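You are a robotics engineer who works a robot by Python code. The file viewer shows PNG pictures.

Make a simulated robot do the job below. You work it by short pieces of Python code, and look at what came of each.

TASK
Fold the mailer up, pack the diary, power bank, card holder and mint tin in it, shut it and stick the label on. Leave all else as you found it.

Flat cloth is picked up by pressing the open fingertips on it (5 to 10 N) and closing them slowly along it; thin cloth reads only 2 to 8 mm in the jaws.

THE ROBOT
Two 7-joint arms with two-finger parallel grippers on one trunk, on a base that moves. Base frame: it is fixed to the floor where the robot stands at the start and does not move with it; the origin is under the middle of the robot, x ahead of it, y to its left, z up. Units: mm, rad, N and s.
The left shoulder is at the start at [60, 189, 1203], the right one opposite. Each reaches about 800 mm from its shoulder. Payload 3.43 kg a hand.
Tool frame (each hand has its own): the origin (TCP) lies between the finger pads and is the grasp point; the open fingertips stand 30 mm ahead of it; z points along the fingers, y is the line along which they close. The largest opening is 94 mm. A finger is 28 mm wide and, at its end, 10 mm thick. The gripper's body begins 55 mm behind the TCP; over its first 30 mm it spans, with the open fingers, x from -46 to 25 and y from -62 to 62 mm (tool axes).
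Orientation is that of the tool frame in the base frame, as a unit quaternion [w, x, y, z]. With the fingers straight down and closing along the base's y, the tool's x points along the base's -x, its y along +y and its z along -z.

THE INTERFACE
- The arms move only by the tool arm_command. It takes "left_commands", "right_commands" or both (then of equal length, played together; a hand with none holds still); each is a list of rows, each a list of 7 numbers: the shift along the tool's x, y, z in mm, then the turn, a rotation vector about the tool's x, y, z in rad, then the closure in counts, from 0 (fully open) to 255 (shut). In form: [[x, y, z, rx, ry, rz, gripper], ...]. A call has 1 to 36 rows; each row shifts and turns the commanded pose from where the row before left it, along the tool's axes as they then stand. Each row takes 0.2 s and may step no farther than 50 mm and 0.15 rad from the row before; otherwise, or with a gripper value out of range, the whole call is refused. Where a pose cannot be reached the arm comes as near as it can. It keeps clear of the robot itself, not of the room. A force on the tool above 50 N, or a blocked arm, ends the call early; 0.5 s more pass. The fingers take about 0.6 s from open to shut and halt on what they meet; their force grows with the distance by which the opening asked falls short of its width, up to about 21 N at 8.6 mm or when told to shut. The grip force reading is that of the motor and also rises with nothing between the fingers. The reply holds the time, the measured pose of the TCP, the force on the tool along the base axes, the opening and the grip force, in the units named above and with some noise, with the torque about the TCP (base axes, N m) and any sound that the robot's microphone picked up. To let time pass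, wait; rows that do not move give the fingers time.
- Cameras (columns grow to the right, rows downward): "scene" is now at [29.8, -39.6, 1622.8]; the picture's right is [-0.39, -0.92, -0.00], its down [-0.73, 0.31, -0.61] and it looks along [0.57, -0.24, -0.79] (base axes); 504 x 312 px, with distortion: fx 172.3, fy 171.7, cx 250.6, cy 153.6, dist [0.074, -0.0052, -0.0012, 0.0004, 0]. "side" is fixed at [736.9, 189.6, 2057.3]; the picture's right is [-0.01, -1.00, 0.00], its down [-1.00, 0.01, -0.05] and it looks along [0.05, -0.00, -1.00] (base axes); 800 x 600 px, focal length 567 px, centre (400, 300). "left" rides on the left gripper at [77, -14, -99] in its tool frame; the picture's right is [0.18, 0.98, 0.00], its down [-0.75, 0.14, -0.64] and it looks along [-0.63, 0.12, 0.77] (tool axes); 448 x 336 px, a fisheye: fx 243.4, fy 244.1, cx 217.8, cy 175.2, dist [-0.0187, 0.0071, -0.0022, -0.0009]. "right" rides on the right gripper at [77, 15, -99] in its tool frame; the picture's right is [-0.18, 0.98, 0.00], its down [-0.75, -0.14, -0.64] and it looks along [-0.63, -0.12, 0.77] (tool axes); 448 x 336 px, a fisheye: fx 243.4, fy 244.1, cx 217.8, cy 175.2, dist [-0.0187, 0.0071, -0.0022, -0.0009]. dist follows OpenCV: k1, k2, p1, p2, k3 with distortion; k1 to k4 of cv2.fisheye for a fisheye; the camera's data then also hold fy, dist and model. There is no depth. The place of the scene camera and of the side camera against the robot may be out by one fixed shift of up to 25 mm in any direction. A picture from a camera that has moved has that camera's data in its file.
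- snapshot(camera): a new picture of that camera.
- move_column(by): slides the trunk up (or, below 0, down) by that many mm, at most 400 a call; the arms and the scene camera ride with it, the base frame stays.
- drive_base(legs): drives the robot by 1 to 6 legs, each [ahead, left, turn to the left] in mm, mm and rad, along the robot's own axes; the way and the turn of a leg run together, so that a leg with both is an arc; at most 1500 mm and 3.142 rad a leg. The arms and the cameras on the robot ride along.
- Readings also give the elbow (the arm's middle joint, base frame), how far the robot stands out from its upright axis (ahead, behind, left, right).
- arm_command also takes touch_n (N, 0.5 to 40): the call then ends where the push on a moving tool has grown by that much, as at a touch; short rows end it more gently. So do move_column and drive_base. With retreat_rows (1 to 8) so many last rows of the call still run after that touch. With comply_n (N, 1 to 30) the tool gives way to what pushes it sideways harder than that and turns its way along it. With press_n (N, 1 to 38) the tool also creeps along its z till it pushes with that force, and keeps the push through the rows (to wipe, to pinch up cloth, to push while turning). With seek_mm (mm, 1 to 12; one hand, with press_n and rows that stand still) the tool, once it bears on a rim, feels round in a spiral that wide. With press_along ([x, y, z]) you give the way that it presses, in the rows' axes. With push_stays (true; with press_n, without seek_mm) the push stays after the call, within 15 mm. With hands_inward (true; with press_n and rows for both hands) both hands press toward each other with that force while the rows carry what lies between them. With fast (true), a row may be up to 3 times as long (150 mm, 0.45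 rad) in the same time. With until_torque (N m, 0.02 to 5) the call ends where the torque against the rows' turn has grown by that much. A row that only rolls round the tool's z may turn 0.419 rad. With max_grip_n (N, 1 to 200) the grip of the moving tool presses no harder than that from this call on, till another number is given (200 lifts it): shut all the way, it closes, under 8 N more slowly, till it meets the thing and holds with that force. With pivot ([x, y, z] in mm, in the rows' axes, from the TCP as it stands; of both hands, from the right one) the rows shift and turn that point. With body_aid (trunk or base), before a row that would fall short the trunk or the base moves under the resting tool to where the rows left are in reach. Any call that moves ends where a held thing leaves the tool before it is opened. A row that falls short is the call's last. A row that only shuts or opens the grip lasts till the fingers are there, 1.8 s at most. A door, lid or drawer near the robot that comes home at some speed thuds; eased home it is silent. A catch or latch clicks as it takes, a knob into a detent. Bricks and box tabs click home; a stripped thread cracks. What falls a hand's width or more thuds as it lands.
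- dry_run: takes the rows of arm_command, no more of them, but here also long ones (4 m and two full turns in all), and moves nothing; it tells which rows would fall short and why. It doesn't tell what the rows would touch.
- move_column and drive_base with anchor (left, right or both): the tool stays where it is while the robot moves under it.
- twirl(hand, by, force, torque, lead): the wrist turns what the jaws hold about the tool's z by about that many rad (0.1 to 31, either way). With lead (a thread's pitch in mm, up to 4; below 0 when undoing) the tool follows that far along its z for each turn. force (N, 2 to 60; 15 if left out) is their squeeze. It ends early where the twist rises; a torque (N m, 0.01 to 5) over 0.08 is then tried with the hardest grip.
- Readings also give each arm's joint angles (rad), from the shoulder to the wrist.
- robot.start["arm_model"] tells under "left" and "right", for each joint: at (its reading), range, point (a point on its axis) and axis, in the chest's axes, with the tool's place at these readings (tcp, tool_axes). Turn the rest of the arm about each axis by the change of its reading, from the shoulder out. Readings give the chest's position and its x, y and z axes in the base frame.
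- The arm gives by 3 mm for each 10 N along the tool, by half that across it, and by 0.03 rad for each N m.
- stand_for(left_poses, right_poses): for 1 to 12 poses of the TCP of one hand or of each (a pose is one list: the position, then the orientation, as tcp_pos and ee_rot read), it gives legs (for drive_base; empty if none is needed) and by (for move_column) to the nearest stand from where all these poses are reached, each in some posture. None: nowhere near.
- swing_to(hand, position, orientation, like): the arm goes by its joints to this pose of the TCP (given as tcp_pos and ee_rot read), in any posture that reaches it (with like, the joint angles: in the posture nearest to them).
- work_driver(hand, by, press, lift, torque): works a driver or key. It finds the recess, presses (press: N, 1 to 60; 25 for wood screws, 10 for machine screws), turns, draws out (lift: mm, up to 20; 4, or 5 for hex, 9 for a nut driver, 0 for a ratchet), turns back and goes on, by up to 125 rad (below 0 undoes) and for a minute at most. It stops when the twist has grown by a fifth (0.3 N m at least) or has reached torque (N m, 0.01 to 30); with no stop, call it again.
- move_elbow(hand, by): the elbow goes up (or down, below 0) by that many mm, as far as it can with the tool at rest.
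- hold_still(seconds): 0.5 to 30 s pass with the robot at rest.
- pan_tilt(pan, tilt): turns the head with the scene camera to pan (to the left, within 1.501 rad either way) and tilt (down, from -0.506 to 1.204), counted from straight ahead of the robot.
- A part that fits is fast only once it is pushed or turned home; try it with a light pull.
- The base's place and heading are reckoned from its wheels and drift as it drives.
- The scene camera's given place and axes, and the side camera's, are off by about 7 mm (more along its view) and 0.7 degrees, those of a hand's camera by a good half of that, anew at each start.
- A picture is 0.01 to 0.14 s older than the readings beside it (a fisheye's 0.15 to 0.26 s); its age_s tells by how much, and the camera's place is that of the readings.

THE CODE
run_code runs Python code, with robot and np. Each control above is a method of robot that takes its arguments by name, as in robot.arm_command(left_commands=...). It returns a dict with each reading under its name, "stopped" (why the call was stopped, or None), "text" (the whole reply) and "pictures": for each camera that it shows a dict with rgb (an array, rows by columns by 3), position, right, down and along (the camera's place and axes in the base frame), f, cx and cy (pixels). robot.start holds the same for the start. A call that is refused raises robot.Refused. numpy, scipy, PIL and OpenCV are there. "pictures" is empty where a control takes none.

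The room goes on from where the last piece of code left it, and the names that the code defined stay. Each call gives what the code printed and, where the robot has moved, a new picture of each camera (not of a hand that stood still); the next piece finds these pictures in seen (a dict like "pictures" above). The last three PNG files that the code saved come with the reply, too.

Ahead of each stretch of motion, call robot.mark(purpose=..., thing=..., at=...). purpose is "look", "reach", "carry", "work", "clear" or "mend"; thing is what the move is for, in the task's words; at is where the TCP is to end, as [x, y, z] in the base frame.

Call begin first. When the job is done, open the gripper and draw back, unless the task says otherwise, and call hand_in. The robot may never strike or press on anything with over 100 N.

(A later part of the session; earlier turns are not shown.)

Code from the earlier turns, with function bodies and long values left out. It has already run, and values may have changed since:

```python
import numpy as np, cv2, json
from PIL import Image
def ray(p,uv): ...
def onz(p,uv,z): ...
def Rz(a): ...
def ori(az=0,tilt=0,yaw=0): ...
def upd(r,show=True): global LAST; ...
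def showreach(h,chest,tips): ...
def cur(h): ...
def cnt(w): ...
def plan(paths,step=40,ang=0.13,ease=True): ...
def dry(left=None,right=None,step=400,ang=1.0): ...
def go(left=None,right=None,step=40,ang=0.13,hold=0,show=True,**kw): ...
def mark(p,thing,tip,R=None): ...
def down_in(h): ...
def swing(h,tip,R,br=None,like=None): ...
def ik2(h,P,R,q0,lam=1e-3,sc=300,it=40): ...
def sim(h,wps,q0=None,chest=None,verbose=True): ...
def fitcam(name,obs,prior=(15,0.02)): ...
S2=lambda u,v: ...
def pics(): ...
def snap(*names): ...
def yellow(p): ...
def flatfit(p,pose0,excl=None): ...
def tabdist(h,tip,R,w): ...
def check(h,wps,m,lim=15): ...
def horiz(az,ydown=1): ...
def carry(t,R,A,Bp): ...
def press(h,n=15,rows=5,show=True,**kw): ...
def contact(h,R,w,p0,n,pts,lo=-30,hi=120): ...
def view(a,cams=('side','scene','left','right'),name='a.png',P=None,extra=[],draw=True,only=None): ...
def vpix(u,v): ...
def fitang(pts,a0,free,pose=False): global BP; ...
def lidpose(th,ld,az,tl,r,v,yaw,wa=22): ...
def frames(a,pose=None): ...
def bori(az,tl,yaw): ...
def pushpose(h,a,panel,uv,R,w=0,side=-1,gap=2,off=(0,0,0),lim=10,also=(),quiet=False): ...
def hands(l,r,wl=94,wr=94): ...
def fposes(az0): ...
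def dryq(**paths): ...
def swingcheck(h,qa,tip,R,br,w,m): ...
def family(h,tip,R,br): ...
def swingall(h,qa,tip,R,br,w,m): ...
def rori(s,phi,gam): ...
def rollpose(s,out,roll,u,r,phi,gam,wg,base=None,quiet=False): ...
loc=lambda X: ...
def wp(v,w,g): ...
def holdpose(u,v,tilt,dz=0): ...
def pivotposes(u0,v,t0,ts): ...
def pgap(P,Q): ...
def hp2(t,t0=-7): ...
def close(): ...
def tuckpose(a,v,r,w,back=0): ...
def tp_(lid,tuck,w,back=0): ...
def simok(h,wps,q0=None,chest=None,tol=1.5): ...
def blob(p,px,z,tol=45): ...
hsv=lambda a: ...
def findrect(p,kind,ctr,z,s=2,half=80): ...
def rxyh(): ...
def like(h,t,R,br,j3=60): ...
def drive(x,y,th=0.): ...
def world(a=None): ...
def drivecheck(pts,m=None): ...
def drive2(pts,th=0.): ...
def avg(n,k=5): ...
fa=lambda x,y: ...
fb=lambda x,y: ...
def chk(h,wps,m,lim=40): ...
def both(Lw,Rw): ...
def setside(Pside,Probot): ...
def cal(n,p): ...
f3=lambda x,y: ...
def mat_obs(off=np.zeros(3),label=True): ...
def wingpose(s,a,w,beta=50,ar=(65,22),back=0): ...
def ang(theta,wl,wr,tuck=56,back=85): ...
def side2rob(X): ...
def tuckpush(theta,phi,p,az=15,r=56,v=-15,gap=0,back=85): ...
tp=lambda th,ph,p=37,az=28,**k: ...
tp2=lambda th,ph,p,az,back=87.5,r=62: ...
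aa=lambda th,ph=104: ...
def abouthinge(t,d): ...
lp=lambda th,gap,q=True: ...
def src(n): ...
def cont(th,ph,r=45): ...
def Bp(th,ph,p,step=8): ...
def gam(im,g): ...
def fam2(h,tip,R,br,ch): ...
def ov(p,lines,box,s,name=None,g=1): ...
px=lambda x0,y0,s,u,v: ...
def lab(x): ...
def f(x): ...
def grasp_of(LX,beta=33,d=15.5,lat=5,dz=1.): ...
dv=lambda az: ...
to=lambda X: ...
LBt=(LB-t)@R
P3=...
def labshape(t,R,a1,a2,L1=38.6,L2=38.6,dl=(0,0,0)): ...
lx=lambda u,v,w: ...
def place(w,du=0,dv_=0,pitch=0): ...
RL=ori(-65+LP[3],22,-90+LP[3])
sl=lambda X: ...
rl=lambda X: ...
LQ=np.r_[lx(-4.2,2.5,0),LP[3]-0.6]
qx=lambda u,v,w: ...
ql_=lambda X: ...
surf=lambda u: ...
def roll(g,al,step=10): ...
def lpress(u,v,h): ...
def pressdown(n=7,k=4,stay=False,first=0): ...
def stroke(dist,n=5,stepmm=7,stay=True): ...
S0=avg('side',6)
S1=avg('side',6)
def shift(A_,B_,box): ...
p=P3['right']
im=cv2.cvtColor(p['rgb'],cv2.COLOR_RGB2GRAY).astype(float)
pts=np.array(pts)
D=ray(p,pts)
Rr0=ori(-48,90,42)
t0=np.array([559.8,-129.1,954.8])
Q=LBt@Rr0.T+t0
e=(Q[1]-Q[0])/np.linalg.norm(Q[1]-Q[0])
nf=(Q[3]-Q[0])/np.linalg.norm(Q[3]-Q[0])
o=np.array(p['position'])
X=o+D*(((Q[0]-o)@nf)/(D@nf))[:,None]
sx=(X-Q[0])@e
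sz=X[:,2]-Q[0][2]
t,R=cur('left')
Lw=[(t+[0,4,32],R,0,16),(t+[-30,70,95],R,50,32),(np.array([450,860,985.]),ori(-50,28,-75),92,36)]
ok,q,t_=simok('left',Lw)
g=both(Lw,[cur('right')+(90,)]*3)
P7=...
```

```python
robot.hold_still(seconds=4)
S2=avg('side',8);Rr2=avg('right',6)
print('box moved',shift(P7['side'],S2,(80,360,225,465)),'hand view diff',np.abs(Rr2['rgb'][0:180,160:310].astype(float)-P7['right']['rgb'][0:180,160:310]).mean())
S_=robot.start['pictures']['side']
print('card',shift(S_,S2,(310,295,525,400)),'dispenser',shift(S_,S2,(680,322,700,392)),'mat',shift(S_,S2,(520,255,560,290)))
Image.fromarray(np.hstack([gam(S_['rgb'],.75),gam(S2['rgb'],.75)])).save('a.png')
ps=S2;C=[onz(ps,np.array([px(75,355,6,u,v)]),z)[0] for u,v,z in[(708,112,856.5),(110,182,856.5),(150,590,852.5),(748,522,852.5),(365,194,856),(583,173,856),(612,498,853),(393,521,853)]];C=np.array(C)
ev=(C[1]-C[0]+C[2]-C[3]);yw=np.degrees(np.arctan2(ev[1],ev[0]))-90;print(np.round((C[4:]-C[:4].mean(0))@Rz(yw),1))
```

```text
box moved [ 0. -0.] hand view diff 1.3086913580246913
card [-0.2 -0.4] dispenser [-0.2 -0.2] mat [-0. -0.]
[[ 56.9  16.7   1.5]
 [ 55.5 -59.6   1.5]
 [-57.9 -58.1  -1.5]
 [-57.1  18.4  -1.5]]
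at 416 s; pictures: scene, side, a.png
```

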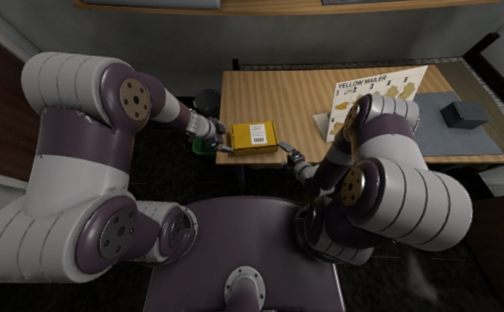

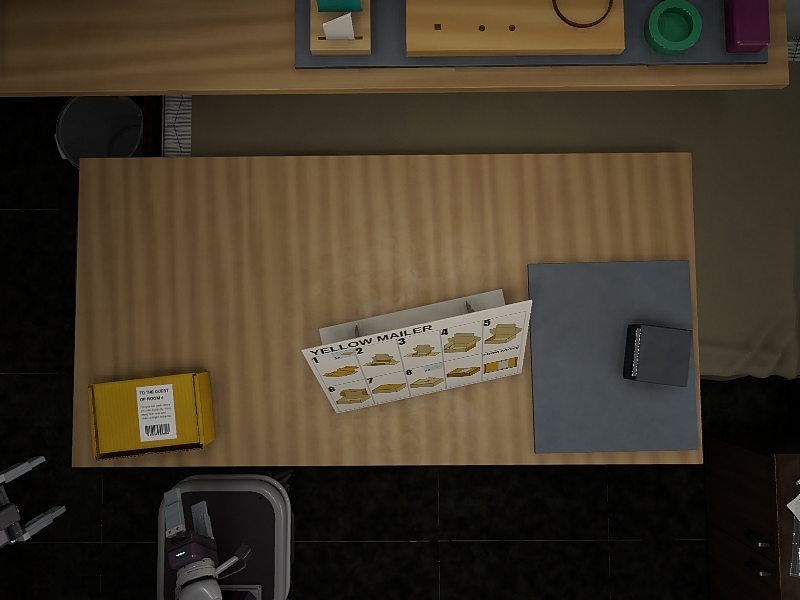

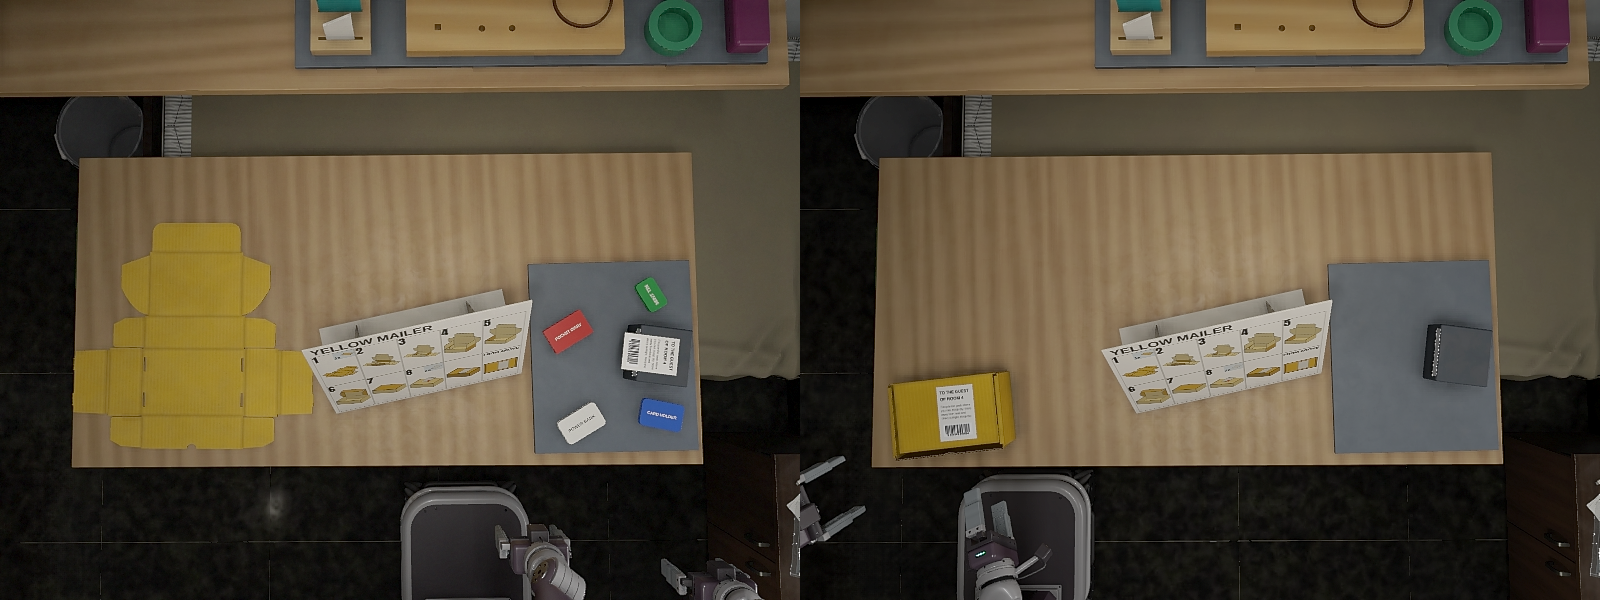

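Request:
hand_in()

```text
Handed in.
```

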